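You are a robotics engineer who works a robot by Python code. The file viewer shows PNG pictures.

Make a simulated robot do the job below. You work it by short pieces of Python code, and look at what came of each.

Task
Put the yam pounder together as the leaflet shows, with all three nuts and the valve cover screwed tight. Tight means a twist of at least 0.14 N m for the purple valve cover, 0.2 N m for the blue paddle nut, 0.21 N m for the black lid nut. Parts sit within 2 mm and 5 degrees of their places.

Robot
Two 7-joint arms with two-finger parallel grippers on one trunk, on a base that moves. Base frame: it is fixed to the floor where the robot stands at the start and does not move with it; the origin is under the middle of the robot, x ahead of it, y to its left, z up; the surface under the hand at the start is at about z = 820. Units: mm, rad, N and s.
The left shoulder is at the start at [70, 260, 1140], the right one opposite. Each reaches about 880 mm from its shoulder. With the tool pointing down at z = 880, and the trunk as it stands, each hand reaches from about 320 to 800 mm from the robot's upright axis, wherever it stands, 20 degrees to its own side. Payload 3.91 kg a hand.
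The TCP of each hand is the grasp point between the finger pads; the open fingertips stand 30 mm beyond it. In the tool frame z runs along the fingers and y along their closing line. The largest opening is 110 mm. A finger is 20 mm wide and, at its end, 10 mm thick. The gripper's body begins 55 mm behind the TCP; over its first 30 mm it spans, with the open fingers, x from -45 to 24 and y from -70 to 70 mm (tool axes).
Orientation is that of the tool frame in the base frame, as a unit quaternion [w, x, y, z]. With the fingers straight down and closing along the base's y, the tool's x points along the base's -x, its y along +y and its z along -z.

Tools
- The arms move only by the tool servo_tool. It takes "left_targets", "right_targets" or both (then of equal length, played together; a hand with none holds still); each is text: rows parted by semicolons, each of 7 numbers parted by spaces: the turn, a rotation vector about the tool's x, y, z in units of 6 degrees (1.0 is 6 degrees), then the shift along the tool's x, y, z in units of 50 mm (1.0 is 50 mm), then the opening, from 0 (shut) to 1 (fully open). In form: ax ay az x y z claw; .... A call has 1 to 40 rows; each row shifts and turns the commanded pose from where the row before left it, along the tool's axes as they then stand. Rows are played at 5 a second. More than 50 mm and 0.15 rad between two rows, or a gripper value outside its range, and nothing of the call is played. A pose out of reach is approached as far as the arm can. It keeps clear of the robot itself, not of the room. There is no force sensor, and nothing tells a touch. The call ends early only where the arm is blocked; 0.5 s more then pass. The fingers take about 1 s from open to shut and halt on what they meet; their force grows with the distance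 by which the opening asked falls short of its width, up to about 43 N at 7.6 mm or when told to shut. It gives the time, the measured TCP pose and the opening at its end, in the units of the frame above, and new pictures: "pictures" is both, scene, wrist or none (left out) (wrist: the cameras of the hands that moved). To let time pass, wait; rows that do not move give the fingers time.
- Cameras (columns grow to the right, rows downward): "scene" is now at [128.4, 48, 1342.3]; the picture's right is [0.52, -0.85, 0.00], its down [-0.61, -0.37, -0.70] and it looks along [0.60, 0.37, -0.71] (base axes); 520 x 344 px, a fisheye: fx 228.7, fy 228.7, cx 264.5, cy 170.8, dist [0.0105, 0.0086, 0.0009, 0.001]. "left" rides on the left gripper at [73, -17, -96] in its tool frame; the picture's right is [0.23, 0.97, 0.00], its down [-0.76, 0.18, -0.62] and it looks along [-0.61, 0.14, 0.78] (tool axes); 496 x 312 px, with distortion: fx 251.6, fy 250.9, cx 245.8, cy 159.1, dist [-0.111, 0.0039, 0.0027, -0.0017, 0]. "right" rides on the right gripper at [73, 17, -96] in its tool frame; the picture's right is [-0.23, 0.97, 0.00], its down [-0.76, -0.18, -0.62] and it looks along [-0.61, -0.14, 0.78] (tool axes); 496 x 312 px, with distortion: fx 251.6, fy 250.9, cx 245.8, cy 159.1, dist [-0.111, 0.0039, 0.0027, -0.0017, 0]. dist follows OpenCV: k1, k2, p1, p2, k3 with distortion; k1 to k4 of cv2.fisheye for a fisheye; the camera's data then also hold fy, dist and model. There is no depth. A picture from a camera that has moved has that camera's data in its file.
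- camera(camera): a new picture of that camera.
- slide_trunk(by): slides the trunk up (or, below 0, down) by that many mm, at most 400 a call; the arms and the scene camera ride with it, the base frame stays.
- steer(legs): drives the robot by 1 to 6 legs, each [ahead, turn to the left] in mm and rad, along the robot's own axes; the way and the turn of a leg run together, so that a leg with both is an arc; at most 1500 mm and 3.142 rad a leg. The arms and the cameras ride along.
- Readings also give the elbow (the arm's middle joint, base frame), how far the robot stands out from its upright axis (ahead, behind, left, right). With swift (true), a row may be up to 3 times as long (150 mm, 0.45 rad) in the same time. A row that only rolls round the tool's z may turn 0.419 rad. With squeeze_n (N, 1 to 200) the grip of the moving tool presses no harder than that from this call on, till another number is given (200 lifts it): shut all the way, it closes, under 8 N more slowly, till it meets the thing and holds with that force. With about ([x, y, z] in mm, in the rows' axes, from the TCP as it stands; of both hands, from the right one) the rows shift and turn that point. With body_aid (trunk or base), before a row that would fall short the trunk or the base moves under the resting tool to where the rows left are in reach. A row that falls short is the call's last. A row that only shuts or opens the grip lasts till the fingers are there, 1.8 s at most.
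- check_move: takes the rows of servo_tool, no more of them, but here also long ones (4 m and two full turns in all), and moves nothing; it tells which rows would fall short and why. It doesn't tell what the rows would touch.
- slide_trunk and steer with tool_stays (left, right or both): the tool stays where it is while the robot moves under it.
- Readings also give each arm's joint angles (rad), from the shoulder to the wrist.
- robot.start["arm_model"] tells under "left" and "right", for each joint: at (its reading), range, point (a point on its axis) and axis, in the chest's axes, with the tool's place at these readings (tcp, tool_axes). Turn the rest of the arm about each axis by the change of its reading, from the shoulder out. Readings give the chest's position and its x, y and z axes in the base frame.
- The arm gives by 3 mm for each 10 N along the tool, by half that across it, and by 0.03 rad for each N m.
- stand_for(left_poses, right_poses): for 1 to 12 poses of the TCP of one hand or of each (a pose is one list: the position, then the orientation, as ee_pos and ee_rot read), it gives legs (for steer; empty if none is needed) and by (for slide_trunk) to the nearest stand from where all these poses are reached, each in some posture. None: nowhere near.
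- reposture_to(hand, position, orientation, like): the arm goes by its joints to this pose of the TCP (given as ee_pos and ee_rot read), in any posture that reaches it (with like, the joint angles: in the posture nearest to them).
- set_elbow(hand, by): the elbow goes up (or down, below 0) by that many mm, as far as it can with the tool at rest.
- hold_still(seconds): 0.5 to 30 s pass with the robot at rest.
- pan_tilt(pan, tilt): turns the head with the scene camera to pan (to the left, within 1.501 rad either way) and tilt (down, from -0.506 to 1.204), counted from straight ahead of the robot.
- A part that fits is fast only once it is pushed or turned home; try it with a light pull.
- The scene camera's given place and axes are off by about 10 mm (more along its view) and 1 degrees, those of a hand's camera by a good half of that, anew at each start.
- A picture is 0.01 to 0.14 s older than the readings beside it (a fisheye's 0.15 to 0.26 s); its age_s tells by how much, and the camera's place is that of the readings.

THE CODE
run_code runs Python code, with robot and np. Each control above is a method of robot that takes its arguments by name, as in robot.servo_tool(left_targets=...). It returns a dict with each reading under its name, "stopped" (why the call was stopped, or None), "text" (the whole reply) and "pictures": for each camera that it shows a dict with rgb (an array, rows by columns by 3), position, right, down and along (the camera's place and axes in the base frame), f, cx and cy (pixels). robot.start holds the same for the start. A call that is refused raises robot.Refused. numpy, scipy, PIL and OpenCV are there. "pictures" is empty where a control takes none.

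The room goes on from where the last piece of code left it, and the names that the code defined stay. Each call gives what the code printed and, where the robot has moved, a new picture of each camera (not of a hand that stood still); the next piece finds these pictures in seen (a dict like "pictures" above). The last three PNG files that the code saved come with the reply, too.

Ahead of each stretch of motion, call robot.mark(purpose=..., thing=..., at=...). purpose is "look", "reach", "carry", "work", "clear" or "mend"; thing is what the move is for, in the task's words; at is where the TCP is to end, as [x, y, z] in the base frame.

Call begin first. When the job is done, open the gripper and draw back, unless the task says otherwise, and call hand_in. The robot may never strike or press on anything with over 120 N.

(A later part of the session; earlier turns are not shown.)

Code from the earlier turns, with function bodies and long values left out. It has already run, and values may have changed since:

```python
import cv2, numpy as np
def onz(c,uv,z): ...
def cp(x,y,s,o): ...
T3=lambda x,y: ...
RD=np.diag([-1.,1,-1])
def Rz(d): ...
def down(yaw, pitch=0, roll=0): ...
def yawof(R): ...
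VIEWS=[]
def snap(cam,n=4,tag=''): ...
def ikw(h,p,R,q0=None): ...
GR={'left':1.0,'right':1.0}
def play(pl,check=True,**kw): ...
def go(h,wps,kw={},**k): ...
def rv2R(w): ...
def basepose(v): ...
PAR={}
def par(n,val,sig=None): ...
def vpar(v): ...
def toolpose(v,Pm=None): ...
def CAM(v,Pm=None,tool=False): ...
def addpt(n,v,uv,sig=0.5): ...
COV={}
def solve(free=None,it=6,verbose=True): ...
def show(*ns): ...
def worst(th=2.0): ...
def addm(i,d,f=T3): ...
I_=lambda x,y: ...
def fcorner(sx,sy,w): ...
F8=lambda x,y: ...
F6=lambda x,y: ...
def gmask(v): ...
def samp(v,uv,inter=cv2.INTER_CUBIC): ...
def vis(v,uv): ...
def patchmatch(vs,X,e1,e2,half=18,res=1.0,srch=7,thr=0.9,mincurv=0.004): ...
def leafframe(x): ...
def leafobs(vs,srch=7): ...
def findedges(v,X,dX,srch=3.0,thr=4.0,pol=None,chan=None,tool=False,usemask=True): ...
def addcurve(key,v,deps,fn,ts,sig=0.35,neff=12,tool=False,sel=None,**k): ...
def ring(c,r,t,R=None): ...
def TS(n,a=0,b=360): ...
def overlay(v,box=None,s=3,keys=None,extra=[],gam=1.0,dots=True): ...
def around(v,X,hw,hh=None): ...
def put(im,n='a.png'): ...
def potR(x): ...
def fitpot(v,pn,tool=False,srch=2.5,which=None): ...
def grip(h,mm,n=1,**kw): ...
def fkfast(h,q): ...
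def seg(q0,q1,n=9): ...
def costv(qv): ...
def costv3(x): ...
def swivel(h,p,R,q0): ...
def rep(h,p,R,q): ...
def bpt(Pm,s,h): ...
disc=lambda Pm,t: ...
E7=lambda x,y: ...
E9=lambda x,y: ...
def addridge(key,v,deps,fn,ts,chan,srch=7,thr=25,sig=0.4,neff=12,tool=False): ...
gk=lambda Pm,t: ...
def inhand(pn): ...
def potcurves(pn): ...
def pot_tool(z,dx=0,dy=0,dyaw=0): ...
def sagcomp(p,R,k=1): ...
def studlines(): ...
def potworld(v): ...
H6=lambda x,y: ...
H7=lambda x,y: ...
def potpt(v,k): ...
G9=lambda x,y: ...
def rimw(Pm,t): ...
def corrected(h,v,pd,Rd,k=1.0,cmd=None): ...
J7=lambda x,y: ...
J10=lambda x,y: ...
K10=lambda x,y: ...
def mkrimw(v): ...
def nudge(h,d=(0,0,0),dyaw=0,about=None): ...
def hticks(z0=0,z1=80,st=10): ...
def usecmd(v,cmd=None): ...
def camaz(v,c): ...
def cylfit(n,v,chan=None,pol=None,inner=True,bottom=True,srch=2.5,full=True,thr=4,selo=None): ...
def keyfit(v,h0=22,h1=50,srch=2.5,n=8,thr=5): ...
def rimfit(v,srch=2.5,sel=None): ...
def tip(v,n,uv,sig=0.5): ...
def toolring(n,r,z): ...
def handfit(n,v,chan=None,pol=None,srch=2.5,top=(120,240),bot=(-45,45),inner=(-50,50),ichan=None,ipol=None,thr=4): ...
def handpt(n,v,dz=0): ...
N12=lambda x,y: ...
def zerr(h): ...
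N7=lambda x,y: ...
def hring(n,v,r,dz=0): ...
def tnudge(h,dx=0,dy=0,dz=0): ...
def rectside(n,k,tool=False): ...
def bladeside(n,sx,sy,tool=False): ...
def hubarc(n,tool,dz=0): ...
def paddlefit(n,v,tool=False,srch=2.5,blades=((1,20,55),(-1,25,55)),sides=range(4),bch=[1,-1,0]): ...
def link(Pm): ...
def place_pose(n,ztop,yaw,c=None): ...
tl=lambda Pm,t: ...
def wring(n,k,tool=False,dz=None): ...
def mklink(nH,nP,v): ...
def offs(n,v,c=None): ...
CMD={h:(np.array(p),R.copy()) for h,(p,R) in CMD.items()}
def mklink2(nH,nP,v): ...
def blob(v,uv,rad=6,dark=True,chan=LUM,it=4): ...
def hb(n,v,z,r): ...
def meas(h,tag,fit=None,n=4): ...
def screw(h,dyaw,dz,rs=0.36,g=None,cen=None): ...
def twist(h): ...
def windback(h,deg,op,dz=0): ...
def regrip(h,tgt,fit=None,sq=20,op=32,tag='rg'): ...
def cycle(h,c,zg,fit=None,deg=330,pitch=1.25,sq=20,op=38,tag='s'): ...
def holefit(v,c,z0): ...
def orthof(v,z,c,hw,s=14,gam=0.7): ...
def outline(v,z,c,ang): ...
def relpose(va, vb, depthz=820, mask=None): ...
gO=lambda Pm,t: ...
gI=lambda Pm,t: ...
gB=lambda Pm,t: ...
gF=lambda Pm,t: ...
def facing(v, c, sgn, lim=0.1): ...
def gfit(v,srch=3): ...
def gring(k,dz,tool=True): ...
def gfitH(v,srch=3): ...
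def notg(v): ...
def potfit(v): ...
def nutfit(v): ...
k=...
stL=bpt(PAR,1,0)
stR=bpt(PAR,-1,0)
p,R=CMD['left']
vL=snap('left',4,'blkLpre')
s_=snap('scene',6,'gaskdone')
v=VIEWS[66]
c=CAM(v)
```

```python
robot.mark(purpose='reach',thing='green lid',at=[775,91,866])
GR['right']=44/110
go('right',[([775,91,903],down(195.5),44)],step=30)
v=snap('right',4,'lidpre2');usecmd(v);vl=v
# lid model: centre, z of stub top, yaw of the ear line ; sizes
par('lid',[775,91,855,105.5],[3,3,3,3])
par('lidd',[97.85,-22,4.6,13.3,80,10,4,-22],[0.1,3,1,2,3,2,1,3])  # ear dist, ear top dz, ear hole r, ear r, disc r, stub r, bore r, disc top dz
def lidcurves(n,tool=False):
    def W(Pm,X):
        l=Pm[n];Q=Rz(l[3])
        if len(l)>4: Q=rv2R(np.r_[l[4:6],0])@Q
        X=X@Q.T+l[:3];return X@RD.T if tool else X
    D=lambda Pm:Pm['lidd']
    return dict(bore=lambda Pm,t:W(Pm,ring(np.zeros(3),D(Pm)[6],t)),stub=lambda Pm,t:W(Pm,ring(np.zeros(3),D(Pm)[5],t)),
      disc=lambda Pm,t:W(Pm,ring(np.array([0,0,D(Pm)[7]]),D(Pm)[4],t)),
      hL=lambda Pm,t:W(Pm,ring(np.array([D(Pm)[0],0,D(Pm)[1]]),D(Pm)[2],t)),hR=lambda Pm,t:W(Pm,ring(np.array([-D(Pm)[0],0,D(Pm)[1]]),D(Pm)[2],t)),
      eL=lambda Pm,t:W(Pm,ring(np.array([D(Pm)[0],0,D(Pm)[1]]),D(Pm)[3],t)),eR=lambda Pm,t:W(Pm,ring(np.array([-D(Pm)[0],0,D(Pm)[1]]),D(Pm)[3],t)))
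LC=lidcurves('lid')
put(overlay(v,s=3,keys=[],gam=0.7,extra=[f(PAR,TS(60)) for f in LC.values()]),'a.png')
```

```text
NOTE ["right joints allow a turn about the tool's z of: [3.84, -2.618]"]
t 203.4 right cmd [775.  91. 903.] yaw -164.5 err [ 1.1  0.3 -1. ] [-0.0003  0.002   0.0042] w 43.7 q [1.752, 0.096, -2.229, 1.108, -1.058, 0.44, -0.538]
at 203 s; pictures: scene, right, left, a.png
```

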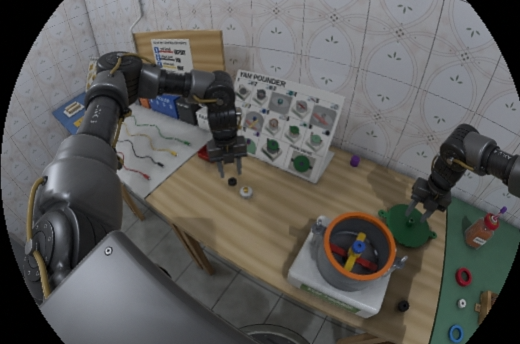

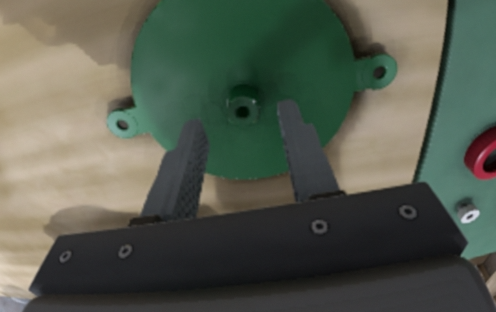

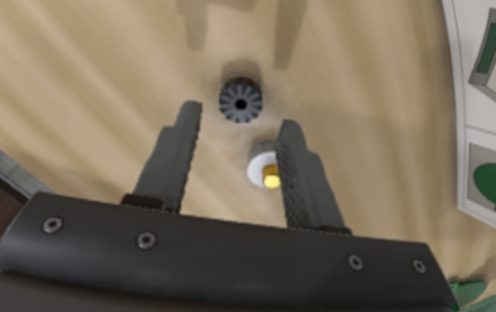

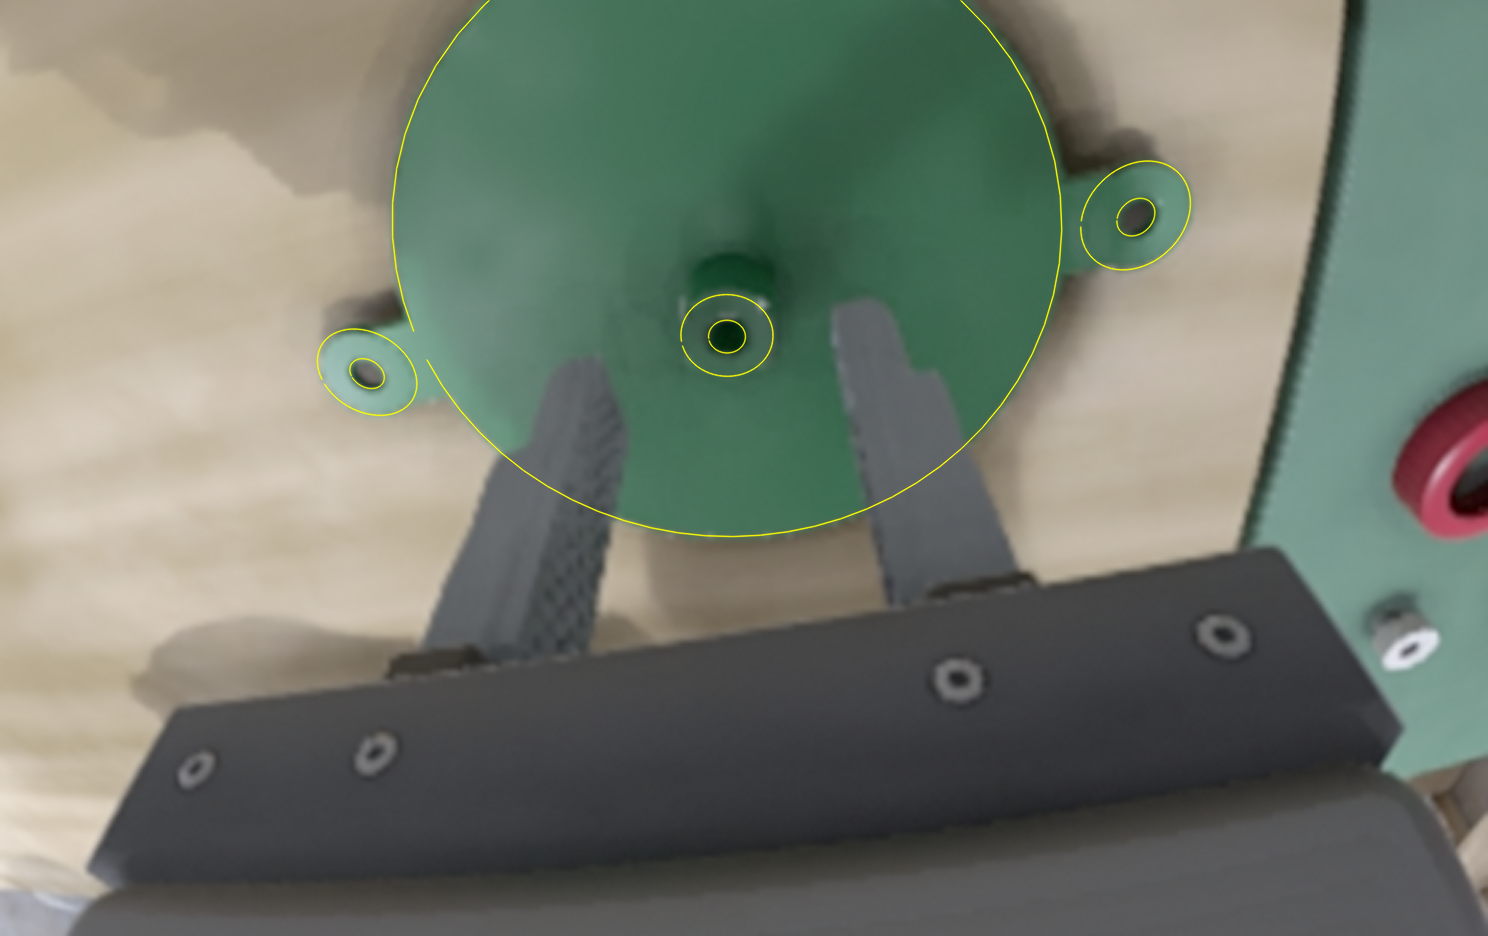

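```python
def lidfit(v,n,C,tool=False,srch=2.5,parts=('bore','disc','hL','hR','eL','eR','stub')):
    o={}
    for k in parts:
        ts=TS(24);sel=None;kw=dict(thr=4,neff=8)
        if k=='disc':
            ts=TS(90);ts=ts[(abs(np.sin(ts))>0.25)];kw=dict(thr=6,neff=14)
        if k=='eL': ts=np.linspace(-1.6,1.6,16)
        if k=='eR': ts=np.linspace(np.pi-1.6,np.pi+1.6,16)
        if k=='stub': kw=dict(thr=3,neff=4)
        o[k]=addcurve(n+k,v,[n,'lidd'],C[k],ts,srch=srch if k not in('bore','hL','hR') else min(srch,2),tool=tool,sel=sel,usemask=(k!='bore' and k!='stub'),**kw)
    return o
for it in range(3):
    print([lidfit(w,'lid',LC,parts=('bore','disc','hL','hR','eL','eR')) for w in (vl,VIEWS[66])]);solve(free=['lid','lidd',vpar(vl),vpar(VIEWS[66])])
print(np.round(PAR['lid'],2),np.round(COV['lid'],2),np.round(PAR['lidd'],2),np.round(COV['lidd'],2));print(toolpose(vl)[0],yawof(toolpose(vl)[1]))
put(overlay(vl,(100,40,410,190),5,keys=['lid'],gam=0.7),'a.png')
put(np.hstack([overlay(vl,(215,75,270,135),12,keys=[],gam=0.6),overlay(VIEWS[66],(218,35,273,95),12,keys=[],gam=0.6)]),'b.png')
```

```text
[{'bore': 24, 'disc': 33, 'hL': 24, 'hR': 24, 'eL': 16, 'eR': 16}, {'bore': 24, 'disc': 43, 'hL': 24, 'hR': 24, 'eL': 16, 'eR': 16}]
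cost 158.7 n 373 params 24
[{'bore': 24, 'disc': 32, 'hL': 24, 'hR': 24, 'eL': 16, 'eR': 16}, {'bore': 24, 'disc': 43, 'hL': 24, 'hR': 24, 'eL': 16, 'eR': 16}]
cost 154.7 n 372 params 24
[{'bore': 24, 'disc': 32, 'hL': 24, 'hR': 24, 'eL': 16, 'eR': 16}, {'bore': 24, 'disc': 43, 'hL': 24, 'hR': 24, 'eL': 16, 'eR': 16}]
cost 153.5 n 372 params 24
[775.12  91.23 854.95 105.58] [0.26 0.21 0.45 0.06] [ 97.84 -21.16   4.7   12.94  80.82  10.     4.32 -22.65] [0.1  0.25 0.06 0.08 0.17 2.   0.07 0.37]
[775.93077585  91.66168257 902.21408631] -164.38517222375523
at 203 s; pictures: a.png, b.png
```

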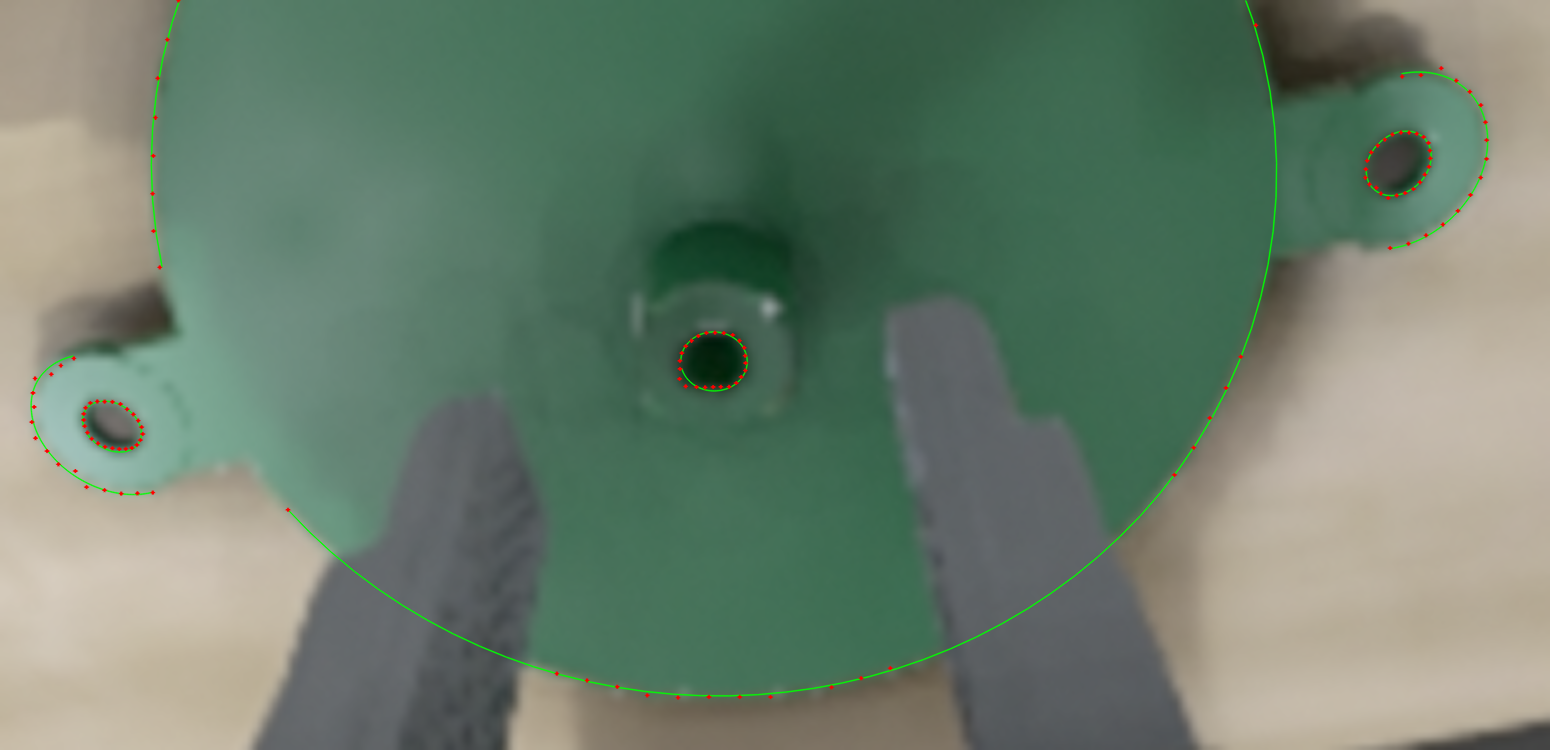

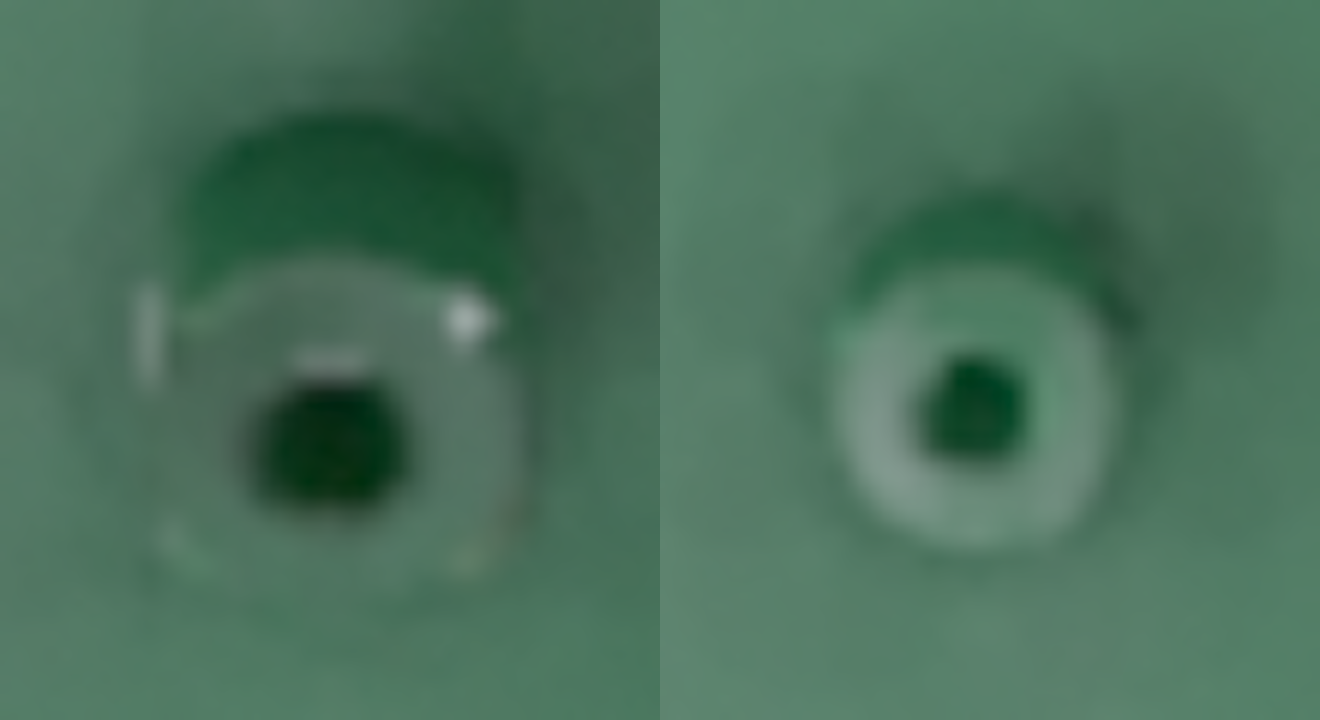

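```python
go('right',[([774.4,90.7,867.8],down(195.5),44)],step=14)
grip('right',0,squeeze_n=32)
v=snap('right',4,'lidgrip');usecmd(v);vlg=v
for it in range(2): k=lidfit(v,'lid',LC,parts=('bore','disc','hL','hR','eL','eR'));solve(free=[vpar(v)],verbose=False)
print(k,toolpose(v)[0],yawof(toolpose(v)[1]),np.round(PAR[vpar(v)],4))
put(overlay(v,s=3,keys=['lid'],gam=0.7),'a.png')
```

```text
NOTE ["right joints allow a turn about the tool's z of: [3.84, -2.618]"]
t 205.4 right cmd [774.4  90.7 867.8] yaw -164.5 err [ 0.4 -1.4 -1.8] [-0.0023  0.0017  0.0042] w 43.7 q [1.689, 0.091, -2.239, 1.079, -1.023, 0.403, -0.543]
NOTE ["right joints allow a turn about the tool's z of: [3.84, -2.618]"]
t 207.2 right cmd [774.4  90.7 867.8] yaw -164.5 err [ 0.6 -1.2 -2. ] [-0.0023  0.0017  0.0042] w 21.4 q [1.688, 0.089, -2.241, 1.075, -1.023, 0.405, -0.543]
{'bore': 23, 'disc': 30, 'hL': 24, 'hR': 24, 'eL': 16, 'eR': 16} [774.6642826  91.2799715 867.5507345] -164.35821885274913 [-4.948e-01  9.382e-01  5.070e-01  6.000e-04  1.000e-03 -1.000e-04]
at 207 s; pictures: scene, right, a.png
```

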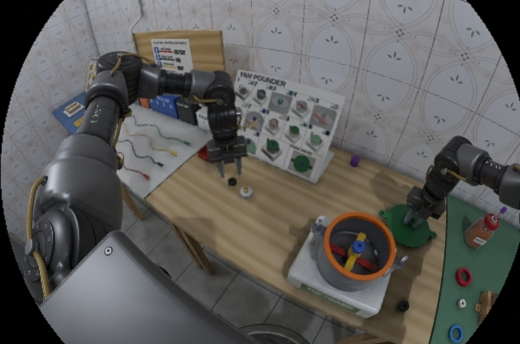

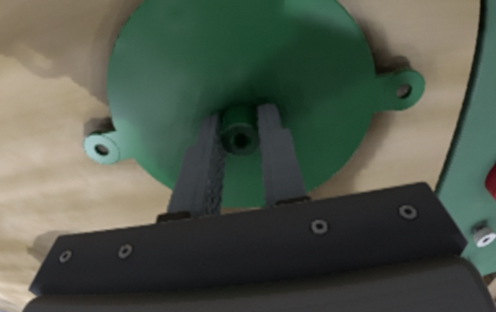

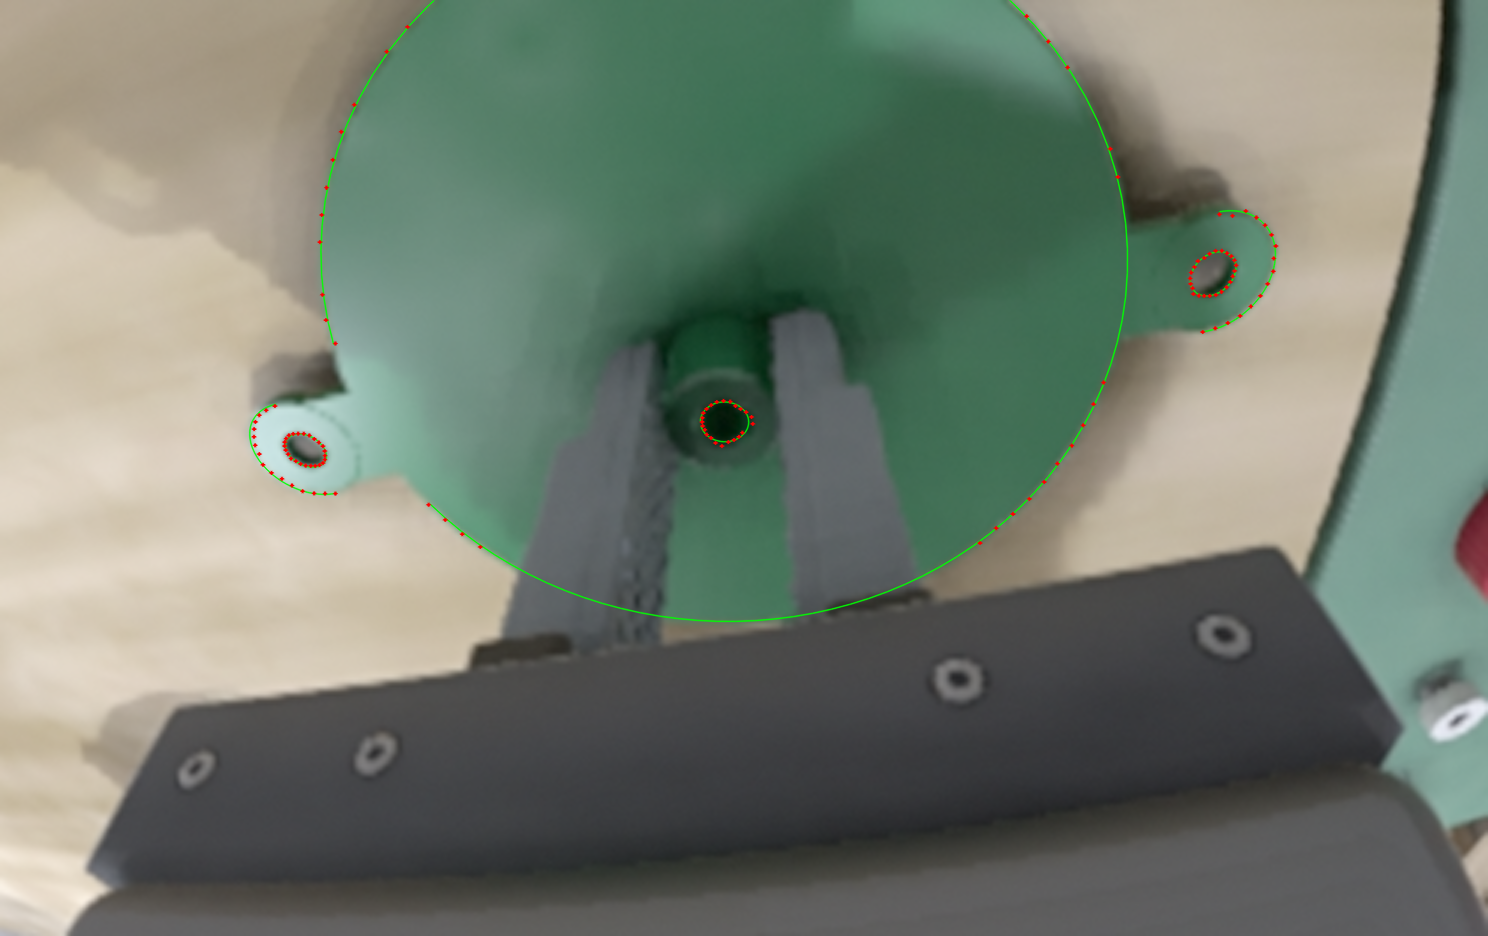

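```python
p0,R0=toolpose(vlg);c0=RD@(R0.T@(PAR['lid'][:3]-p0));print(c0,PAR['lid'][3]-yawof(R0))
par('lidH',[*c0,PAR['lid'][3]-yawof(R0),0,0],[1,1,1.5,2,0.03,0.03])
LH=lidcurves('lidH',tool=True)
pp,Rp=place_pose('lidH',1014,195.5);print(pp)
robot.mark(purpose='carry',thing='green lid',at=[505,181,1027])
go('right',[([772,92,905],Rp,0),([742,102,1068],Rp,0),(np.r_[pp[:2],1086],Rp,0),(np.r_[pp[:2],1059],Rp,0)],blend=50)
v=snap('right',4,'lidhover');usecmd(v);vh=v
for it in range(3): k=lidfit(v,'lidH',LH,tool=True,parts=('bore','disc','hL','hR','eL','eR'));solve(free=['lidH'],verbose=False)
print(k,np.round(PAR['lidH'],4),np.round(COV['lidH'],4))
put(overlay(v,s=3,keys=['lidH'],gam=0.7,extra=studlines(),dots=False),'a.png')
```

```text
[ -0.44874401   0.17627599 -12.59527376] 269.9351547974584
[ 504.88691339  181.39614331 1026.59527376]
NOTE ["right joints allow a turn about the tool's z of: [2.618, -3.491]"]
t 210.9 right cmd [ 504.9  181.4 1059. ] yaw -164.5 err [ 0.7 -0.3  0.5] [-0.002  -0.0003  0.0022] w 21.4 q [2.087, 0.005, -1.752, 1.974, -1.196, 0.405, 0.398]
{'bore': 24, 'disc': 34, 'hL': 24, 'hR': 24, 'eL': 16, 'eR': 16} [-2.127000e-01  9.590000e-02 -1.271390e+01  2.699081e+02  1.000000e-04
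  2.200000e-03] [0.084  0.0873 0.0673 0.05   0.0011 0.0026]
at 211 s; pictures: scene, right, a.png
```

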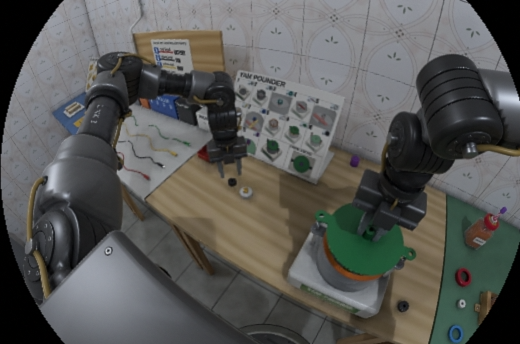

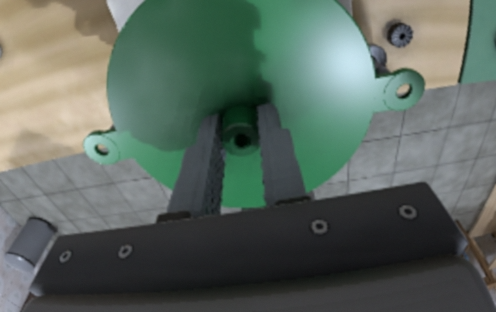

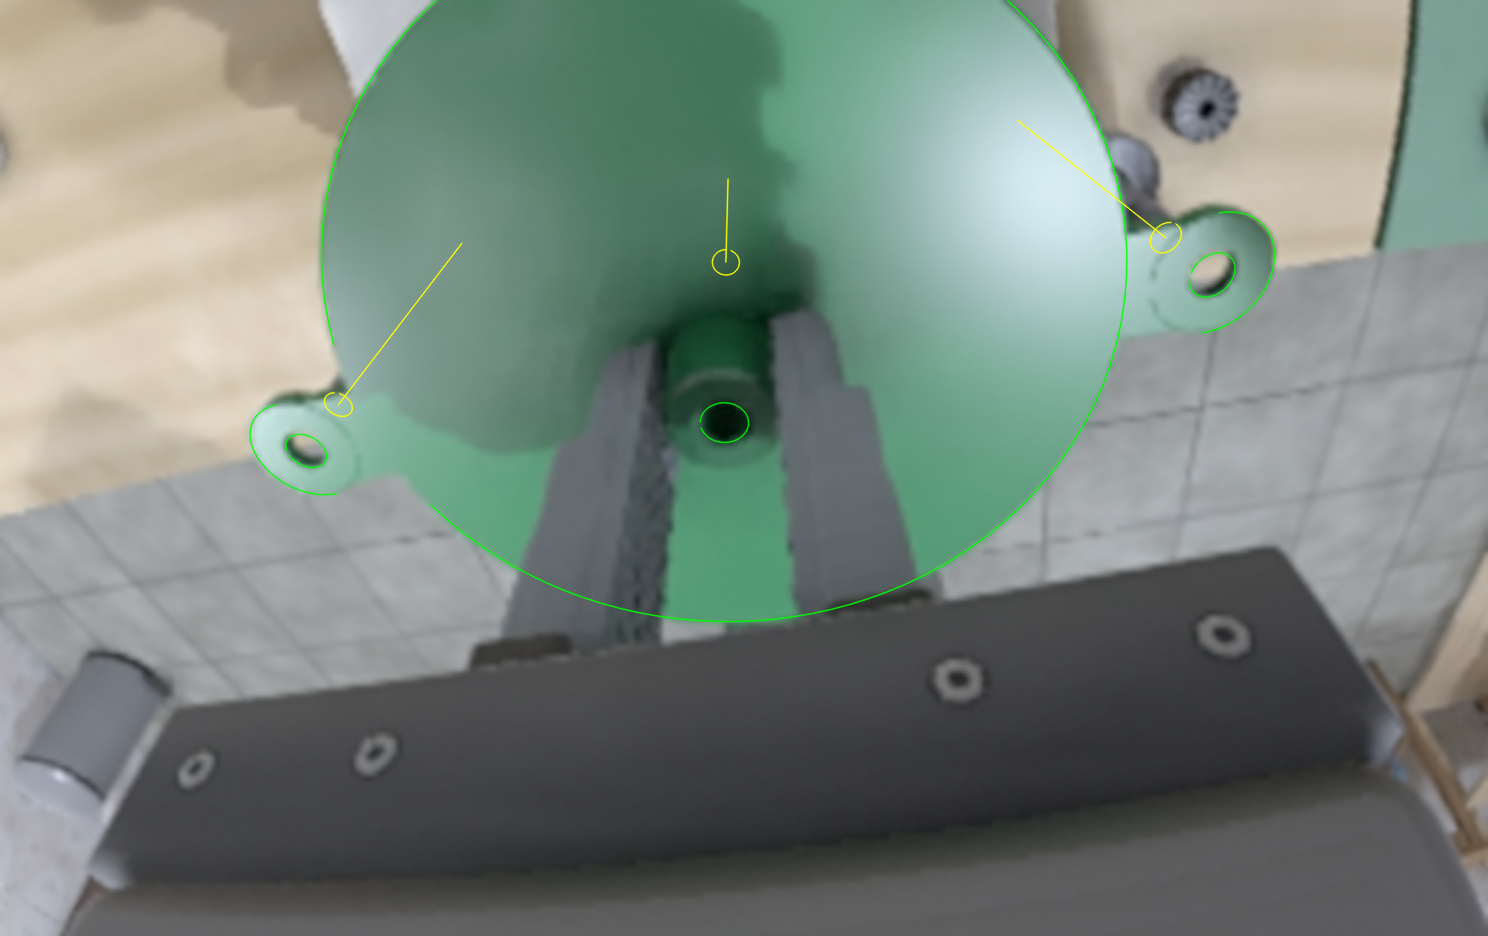

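```python
p,R=CMD['right']
play({'right':[(np.r_[p[:2],z],R,0) for z in (1054,1049,1046,1044.5)]},check=False)
v=snap('right',4,'lid2');usecmd(v)
put(np.hstack([overlay(v,(80,122,130,172),14,keys=[],gam=0.7,extra=studlines()),overlay(v,(378,62,428,112),14,keys=[],gam=0.7,extra=studlines())]),'a.png')
put(np.hstack([overlay(v,(80,122,130,172),14,keys=[],gam=0.7),overlay(v,(378,62,428,112),14,keys=[],gam=0.7)]),'b.png')
```

```text
NOTE ["right joints allow a turn about the tool's z of: [2.618, -3.491]"]
t 212.2 right cmd [ 504.9  181.4 1044.5] yaw -164.5 err [ 0.8  0.9 -0.9] [-0.0023  0.0017  0.0022] w 21.4 q [2.068, -0.003, -1.78, 1.977, -1.176, 0.374, 0.4]
at 212 s; pictures: scene, right, a.png, b.png
```

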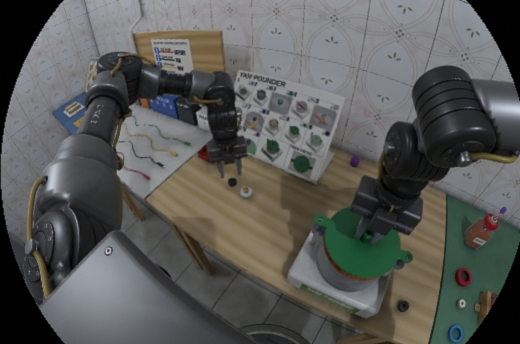

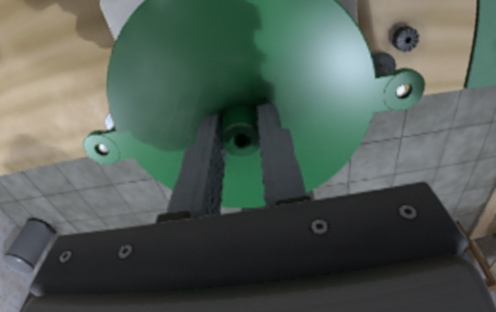

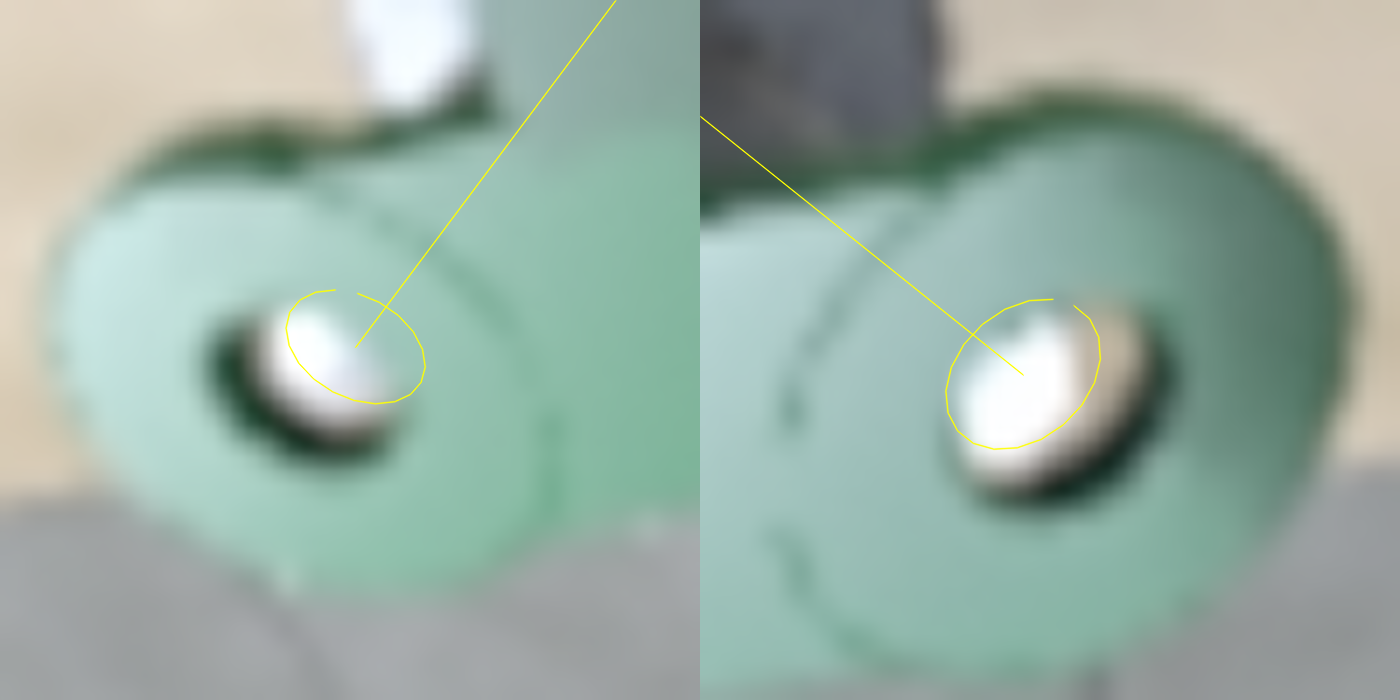

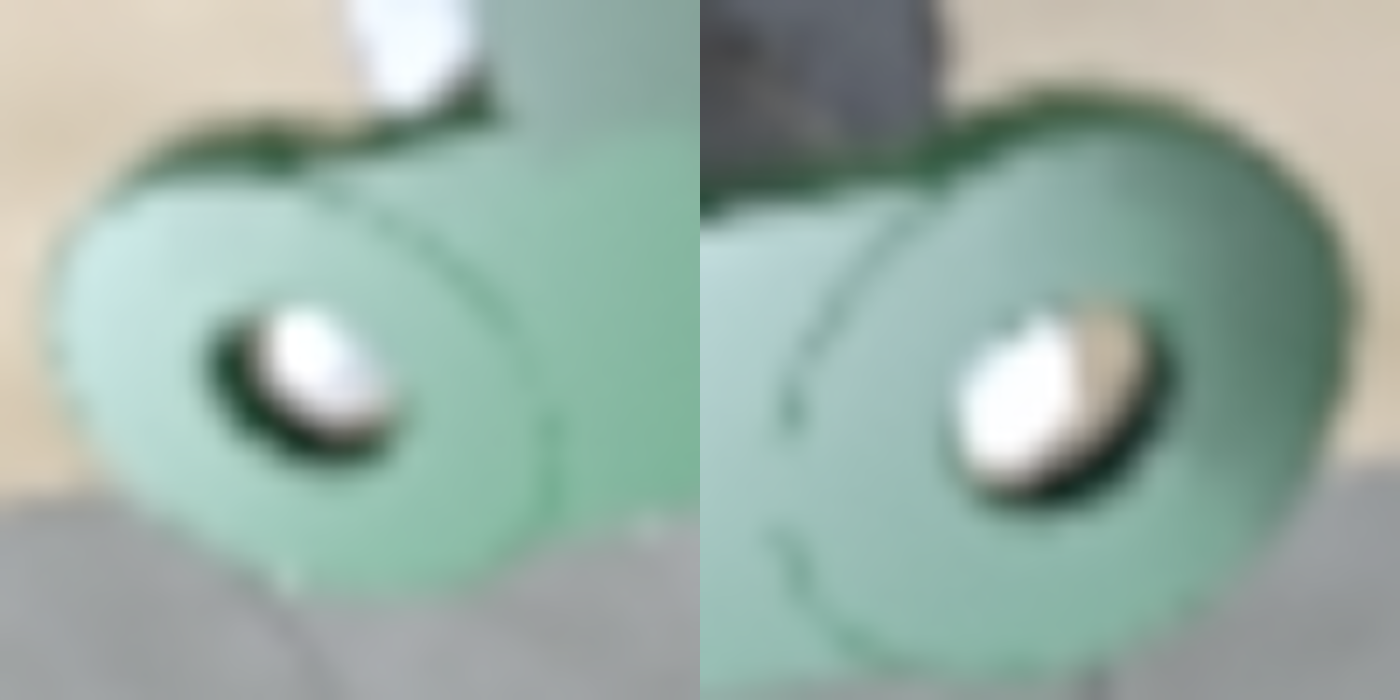

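```python
def studring(s): return lambda Pm,t:ring(bpt(Pm,s,Pm['based'][3]),3.5,t)
tip(v,'stLT',cp(337,358,14,(80,122)),0.6);tip(v,'stRT',cp(1008-700,394,14,(378,62)),0.6)
solve(free=[vpar(v)],verbose=False);print(np.round(PAR[vpar(v)],4));d=offs('lidH',v)
p,R=toolpose(v)
for s,k in((1,'hL'),(-1,'hR')):
    X=p+R@LH[k](PAR,TS(24)).mean(0);print(k,np.round(X-bpt(PAR,s,PAR['based'][3]),2))
```

```text
[ 4.613e-01 -5.596e-01 -3.223e-01 -2.000e-04 -1.000e-04  5.000e-04]
offset world [ 4.9000e-01 -1.3000e-01  1.3138e+02] tool [ 0.44  0.26 -0.  ] yaw -164.41 hand-cmd [ 0.75 -0.14 -0.71] tilt [-0.0004 -0.0009]
hL [ 0.53 -0.15  3.98]
hR [ 0.53 -0.13  4.14]
at 212 s; pictures: none, as the robot has not moved
```

```python
p,R=CMD['right'];p1=p+[-0.6,0.1,0]
play({'right':[(np.r_[p1[:2],z],R,0) for z in (1044,1042,1039.5,1037)]},check=False)
v=snap('right',4,'lid3');usecmd(v)
put(np.hstack([overlay(v,(80,122,130,172),14,keys=[],gam=0.7,extra=studlines()),overlay(v,(378,62,428,112),14,keys=[],gam=0.7,extra=studlines())]),'a.png')
```

```text
NOTE ["right joints allow a turn about the tool's z of: [2.618, -3.491]"]
t 213.3 right cmd [ 504.3  181.5 1037. ] yaw -164.5 err [ 0.6 -0.2 -0.9] [-0.0023  0.0017  0.0022] w 21.4 q [2.053, -0.007, -1.789, 1.981, -1.173, 0.354, 0.405]
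at 213 s; pictures: scene, right, a.png
```

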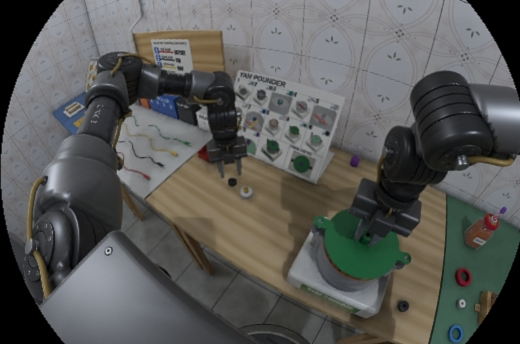

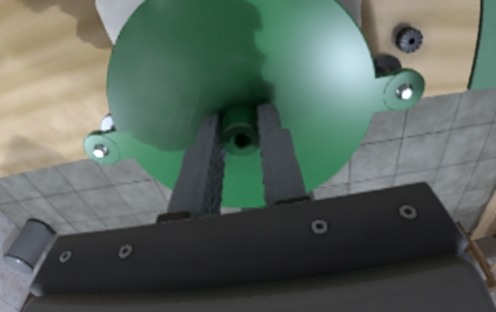

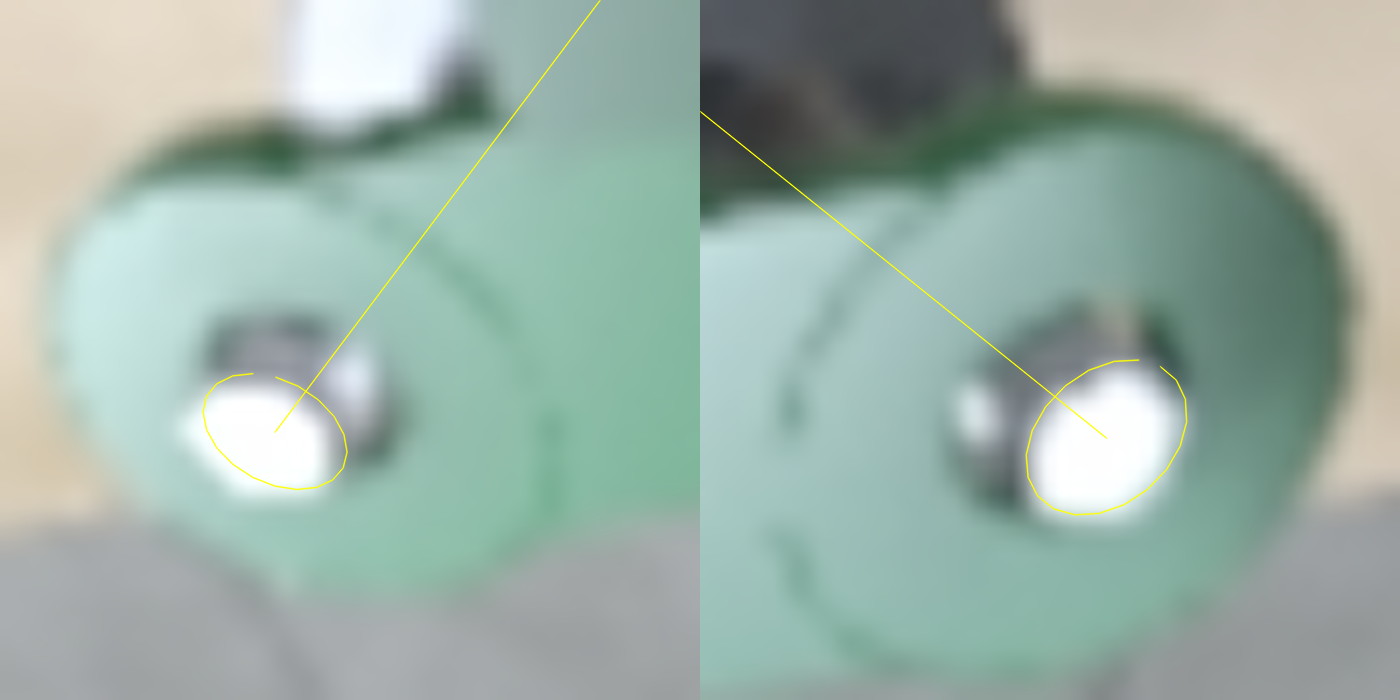

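```python
p,R=CMD['right']
play({'right':[(np.r_[p[:2],z],R,0) for z in (1034,1030.5,1028,1026.5)]},check=False)
for z in (1024,1022):
    if zerr('right')>0.8: break
    play({'right':[(np.r_[p[:2],z],R,0)]},check=False)
v=snap('right',4,'lid4');usecmd(v)
put(overlay(v,s=3,keys=[],gam=0.7,extra=studlines()),'a.png')
```

```text
NOTE ["right joints allow a turn about the tool's z of: [2.618, -3.491]"]
t 214.6 right cmd [ 504.3  181.5 1026.5] yaw -164.5 err [ 0.9 -0.8  0.1] [-0.002  -0.0003  0.0022] w 21.4 q [2.033, -0.014, -1.799, 1.979, -1.169, 0.332, 0.405]
NOTE ["right joints allow a turn about the tool's z of: [2.618, -3.491]"]
t 215.0 right cmd [ 504.3  181.5 1024. ] yaw -164.5 err [ 0.8 -0.7  2.2] [-0.0023  0.0017  0.0022] w 21.4 q [2.032, -0.012, -1.799, 1.979, -1.169, 0.332, 0.405]
at 215 s; pictures: scene, right, a.png
```

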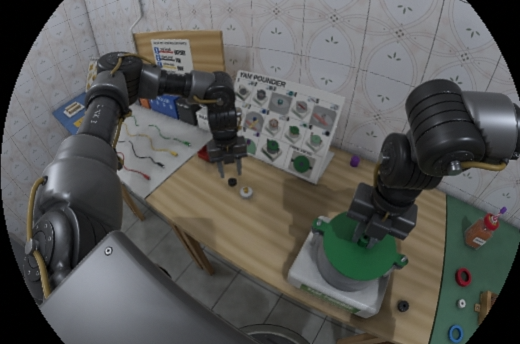

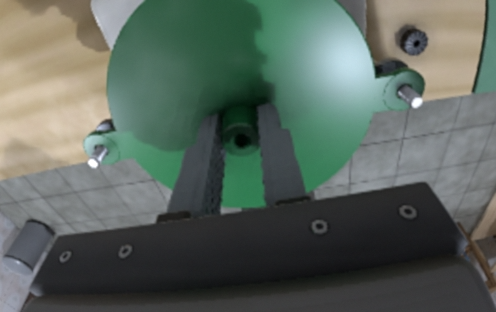

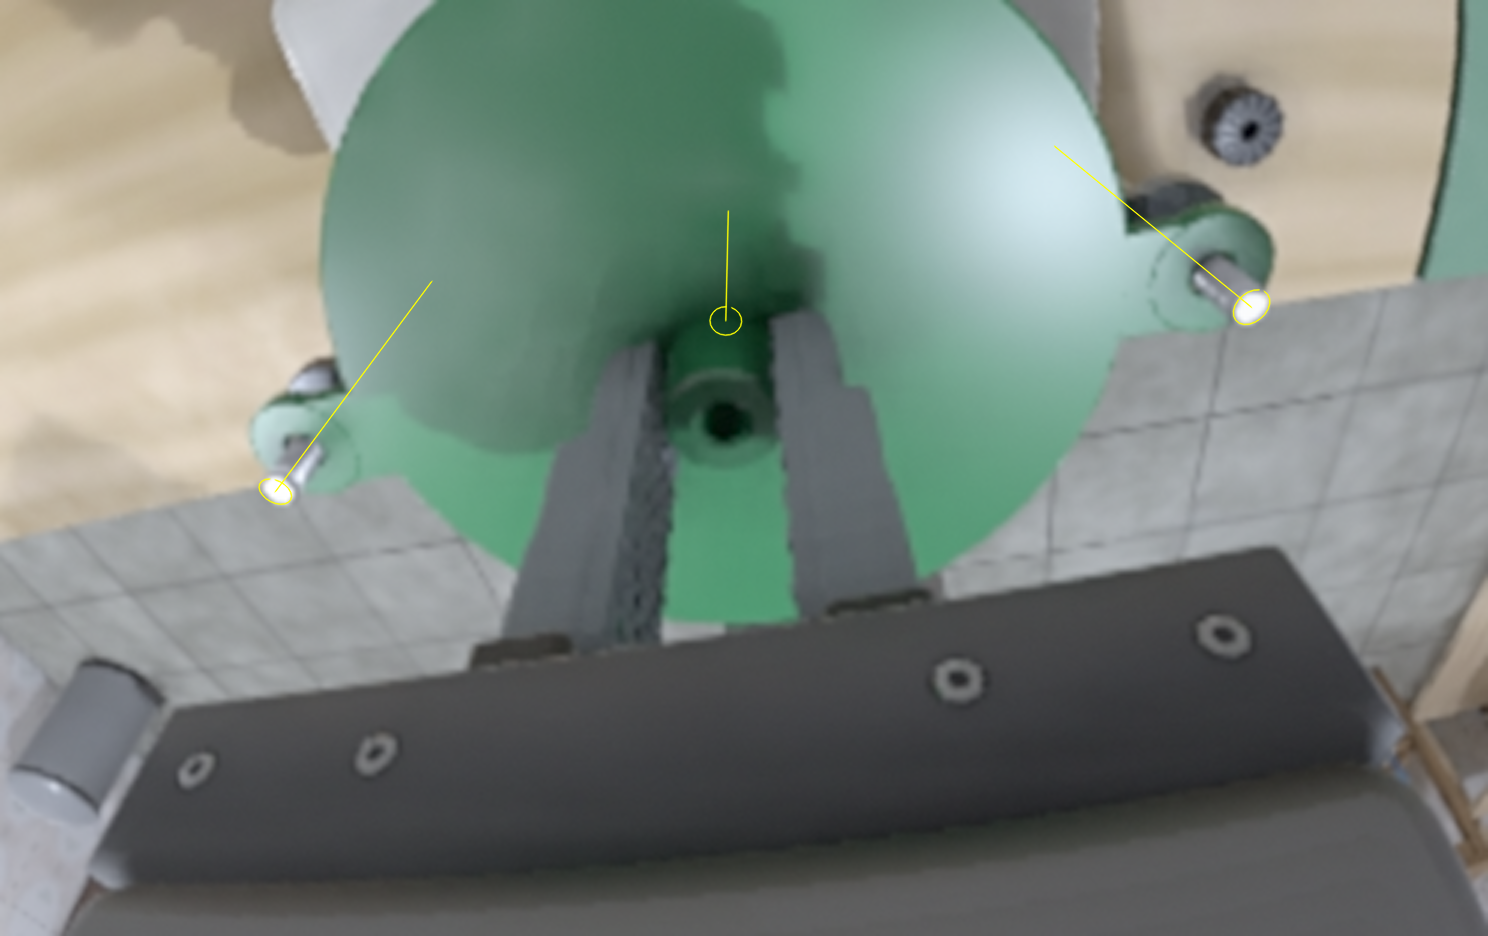

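```python
robot.mark(purpose='clear',thing='green lid',at=[505,181,1060])
p,R=CMD['right']
play({'right':[(p+[0,0,2.2],R,0),(p+[0,0,2.2],R,44/110)]},check=False)
v=snap('right',4,'liddone');usecmd(v);vld=v
robot.mark(purpose='reach',thing='black lid nut',at=[533.7,-17.2,897])
go('right',[(p+[0,0,42],R,44),([530,10,1066],R,44),([533.7,-17.2,1000],R,44),([533.7,-17.2,897],R,44)],blend=40)
vR=snap('right',4,'blkRpre');usecmd(vR);put(overlay(vR,s=3,keys=[],gam=0.8),'a.png')
s_=snap('scene',6,'liddone');put(overlay(s_,(280,170,440,320),7,gam=0.8),'b.png')
# the lid as it lies
par('lid1',[505.37,181.35,1013.5,105.5,0,0],[1,1,2,1,0.02,0.02]);L1=lidcurves('lid1')
def tipfit(v,srch=2): return [addcurve('stud%d'%s,v,['base','based'],studring(s),TS(20),srch=srch,thr=8,neff=6) for s in (1,-1)]
for it in range(3): k=lidfit(vld,'lid1',L1,parts=('bore','disc','eL','eR'));k2=tipfit(vld);solve(free=['lid1',vpar(vld)],verbose=False)
print(k,k2,np.round(PAR['lid1'],4),np.round(COV['lid1'],4),np.round(PAR[vpar(vld)],4))
```

```text
NOTE ["right joints allow a turn about the tool's z of: [2.618, -3.491]"]
t 215.8 right cmd [ 504.3  181.5 1026.2] yaw -164.5 err [ 0.7  0.6 -0.8] [-0.0023  0.0017  0.0022] w 44.2 q [2.032, -0.012, -1.799, 1.983, -1.169, 0.332, 0.407]
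NOTE ["right joints allow a turn about the tool's z of: [2.793, -3.142]"]
t 219.0 right cmd [533.7 -17.2 897. ] yaw -164.5 err [ 1.7  0.7 -1.3] [-0.0025  0.0037  0.0022] w 44.2 q [1.744, 0.476, -2.012, 2.325, -1.199, -0.126, 0.187]
{'bore': 24, 'disc': 26, 'eL': 15, 'eR': 15} [20, 20] [ 5.0535660e+02  1.8186440e+02  1.0134444e+03  1.0581270e+02
 -2.1000000e-03  4.1000000e-03] [0.1448 0.1569 0.1475 0.0792 0.0018 0.003 ] [-2.332e-01 -5.115e-01 -5.354e-01  0.000e+00  1.000e-04  9.000e-04]
at 219 s; pictures: scene, right, a.png, b.png
```

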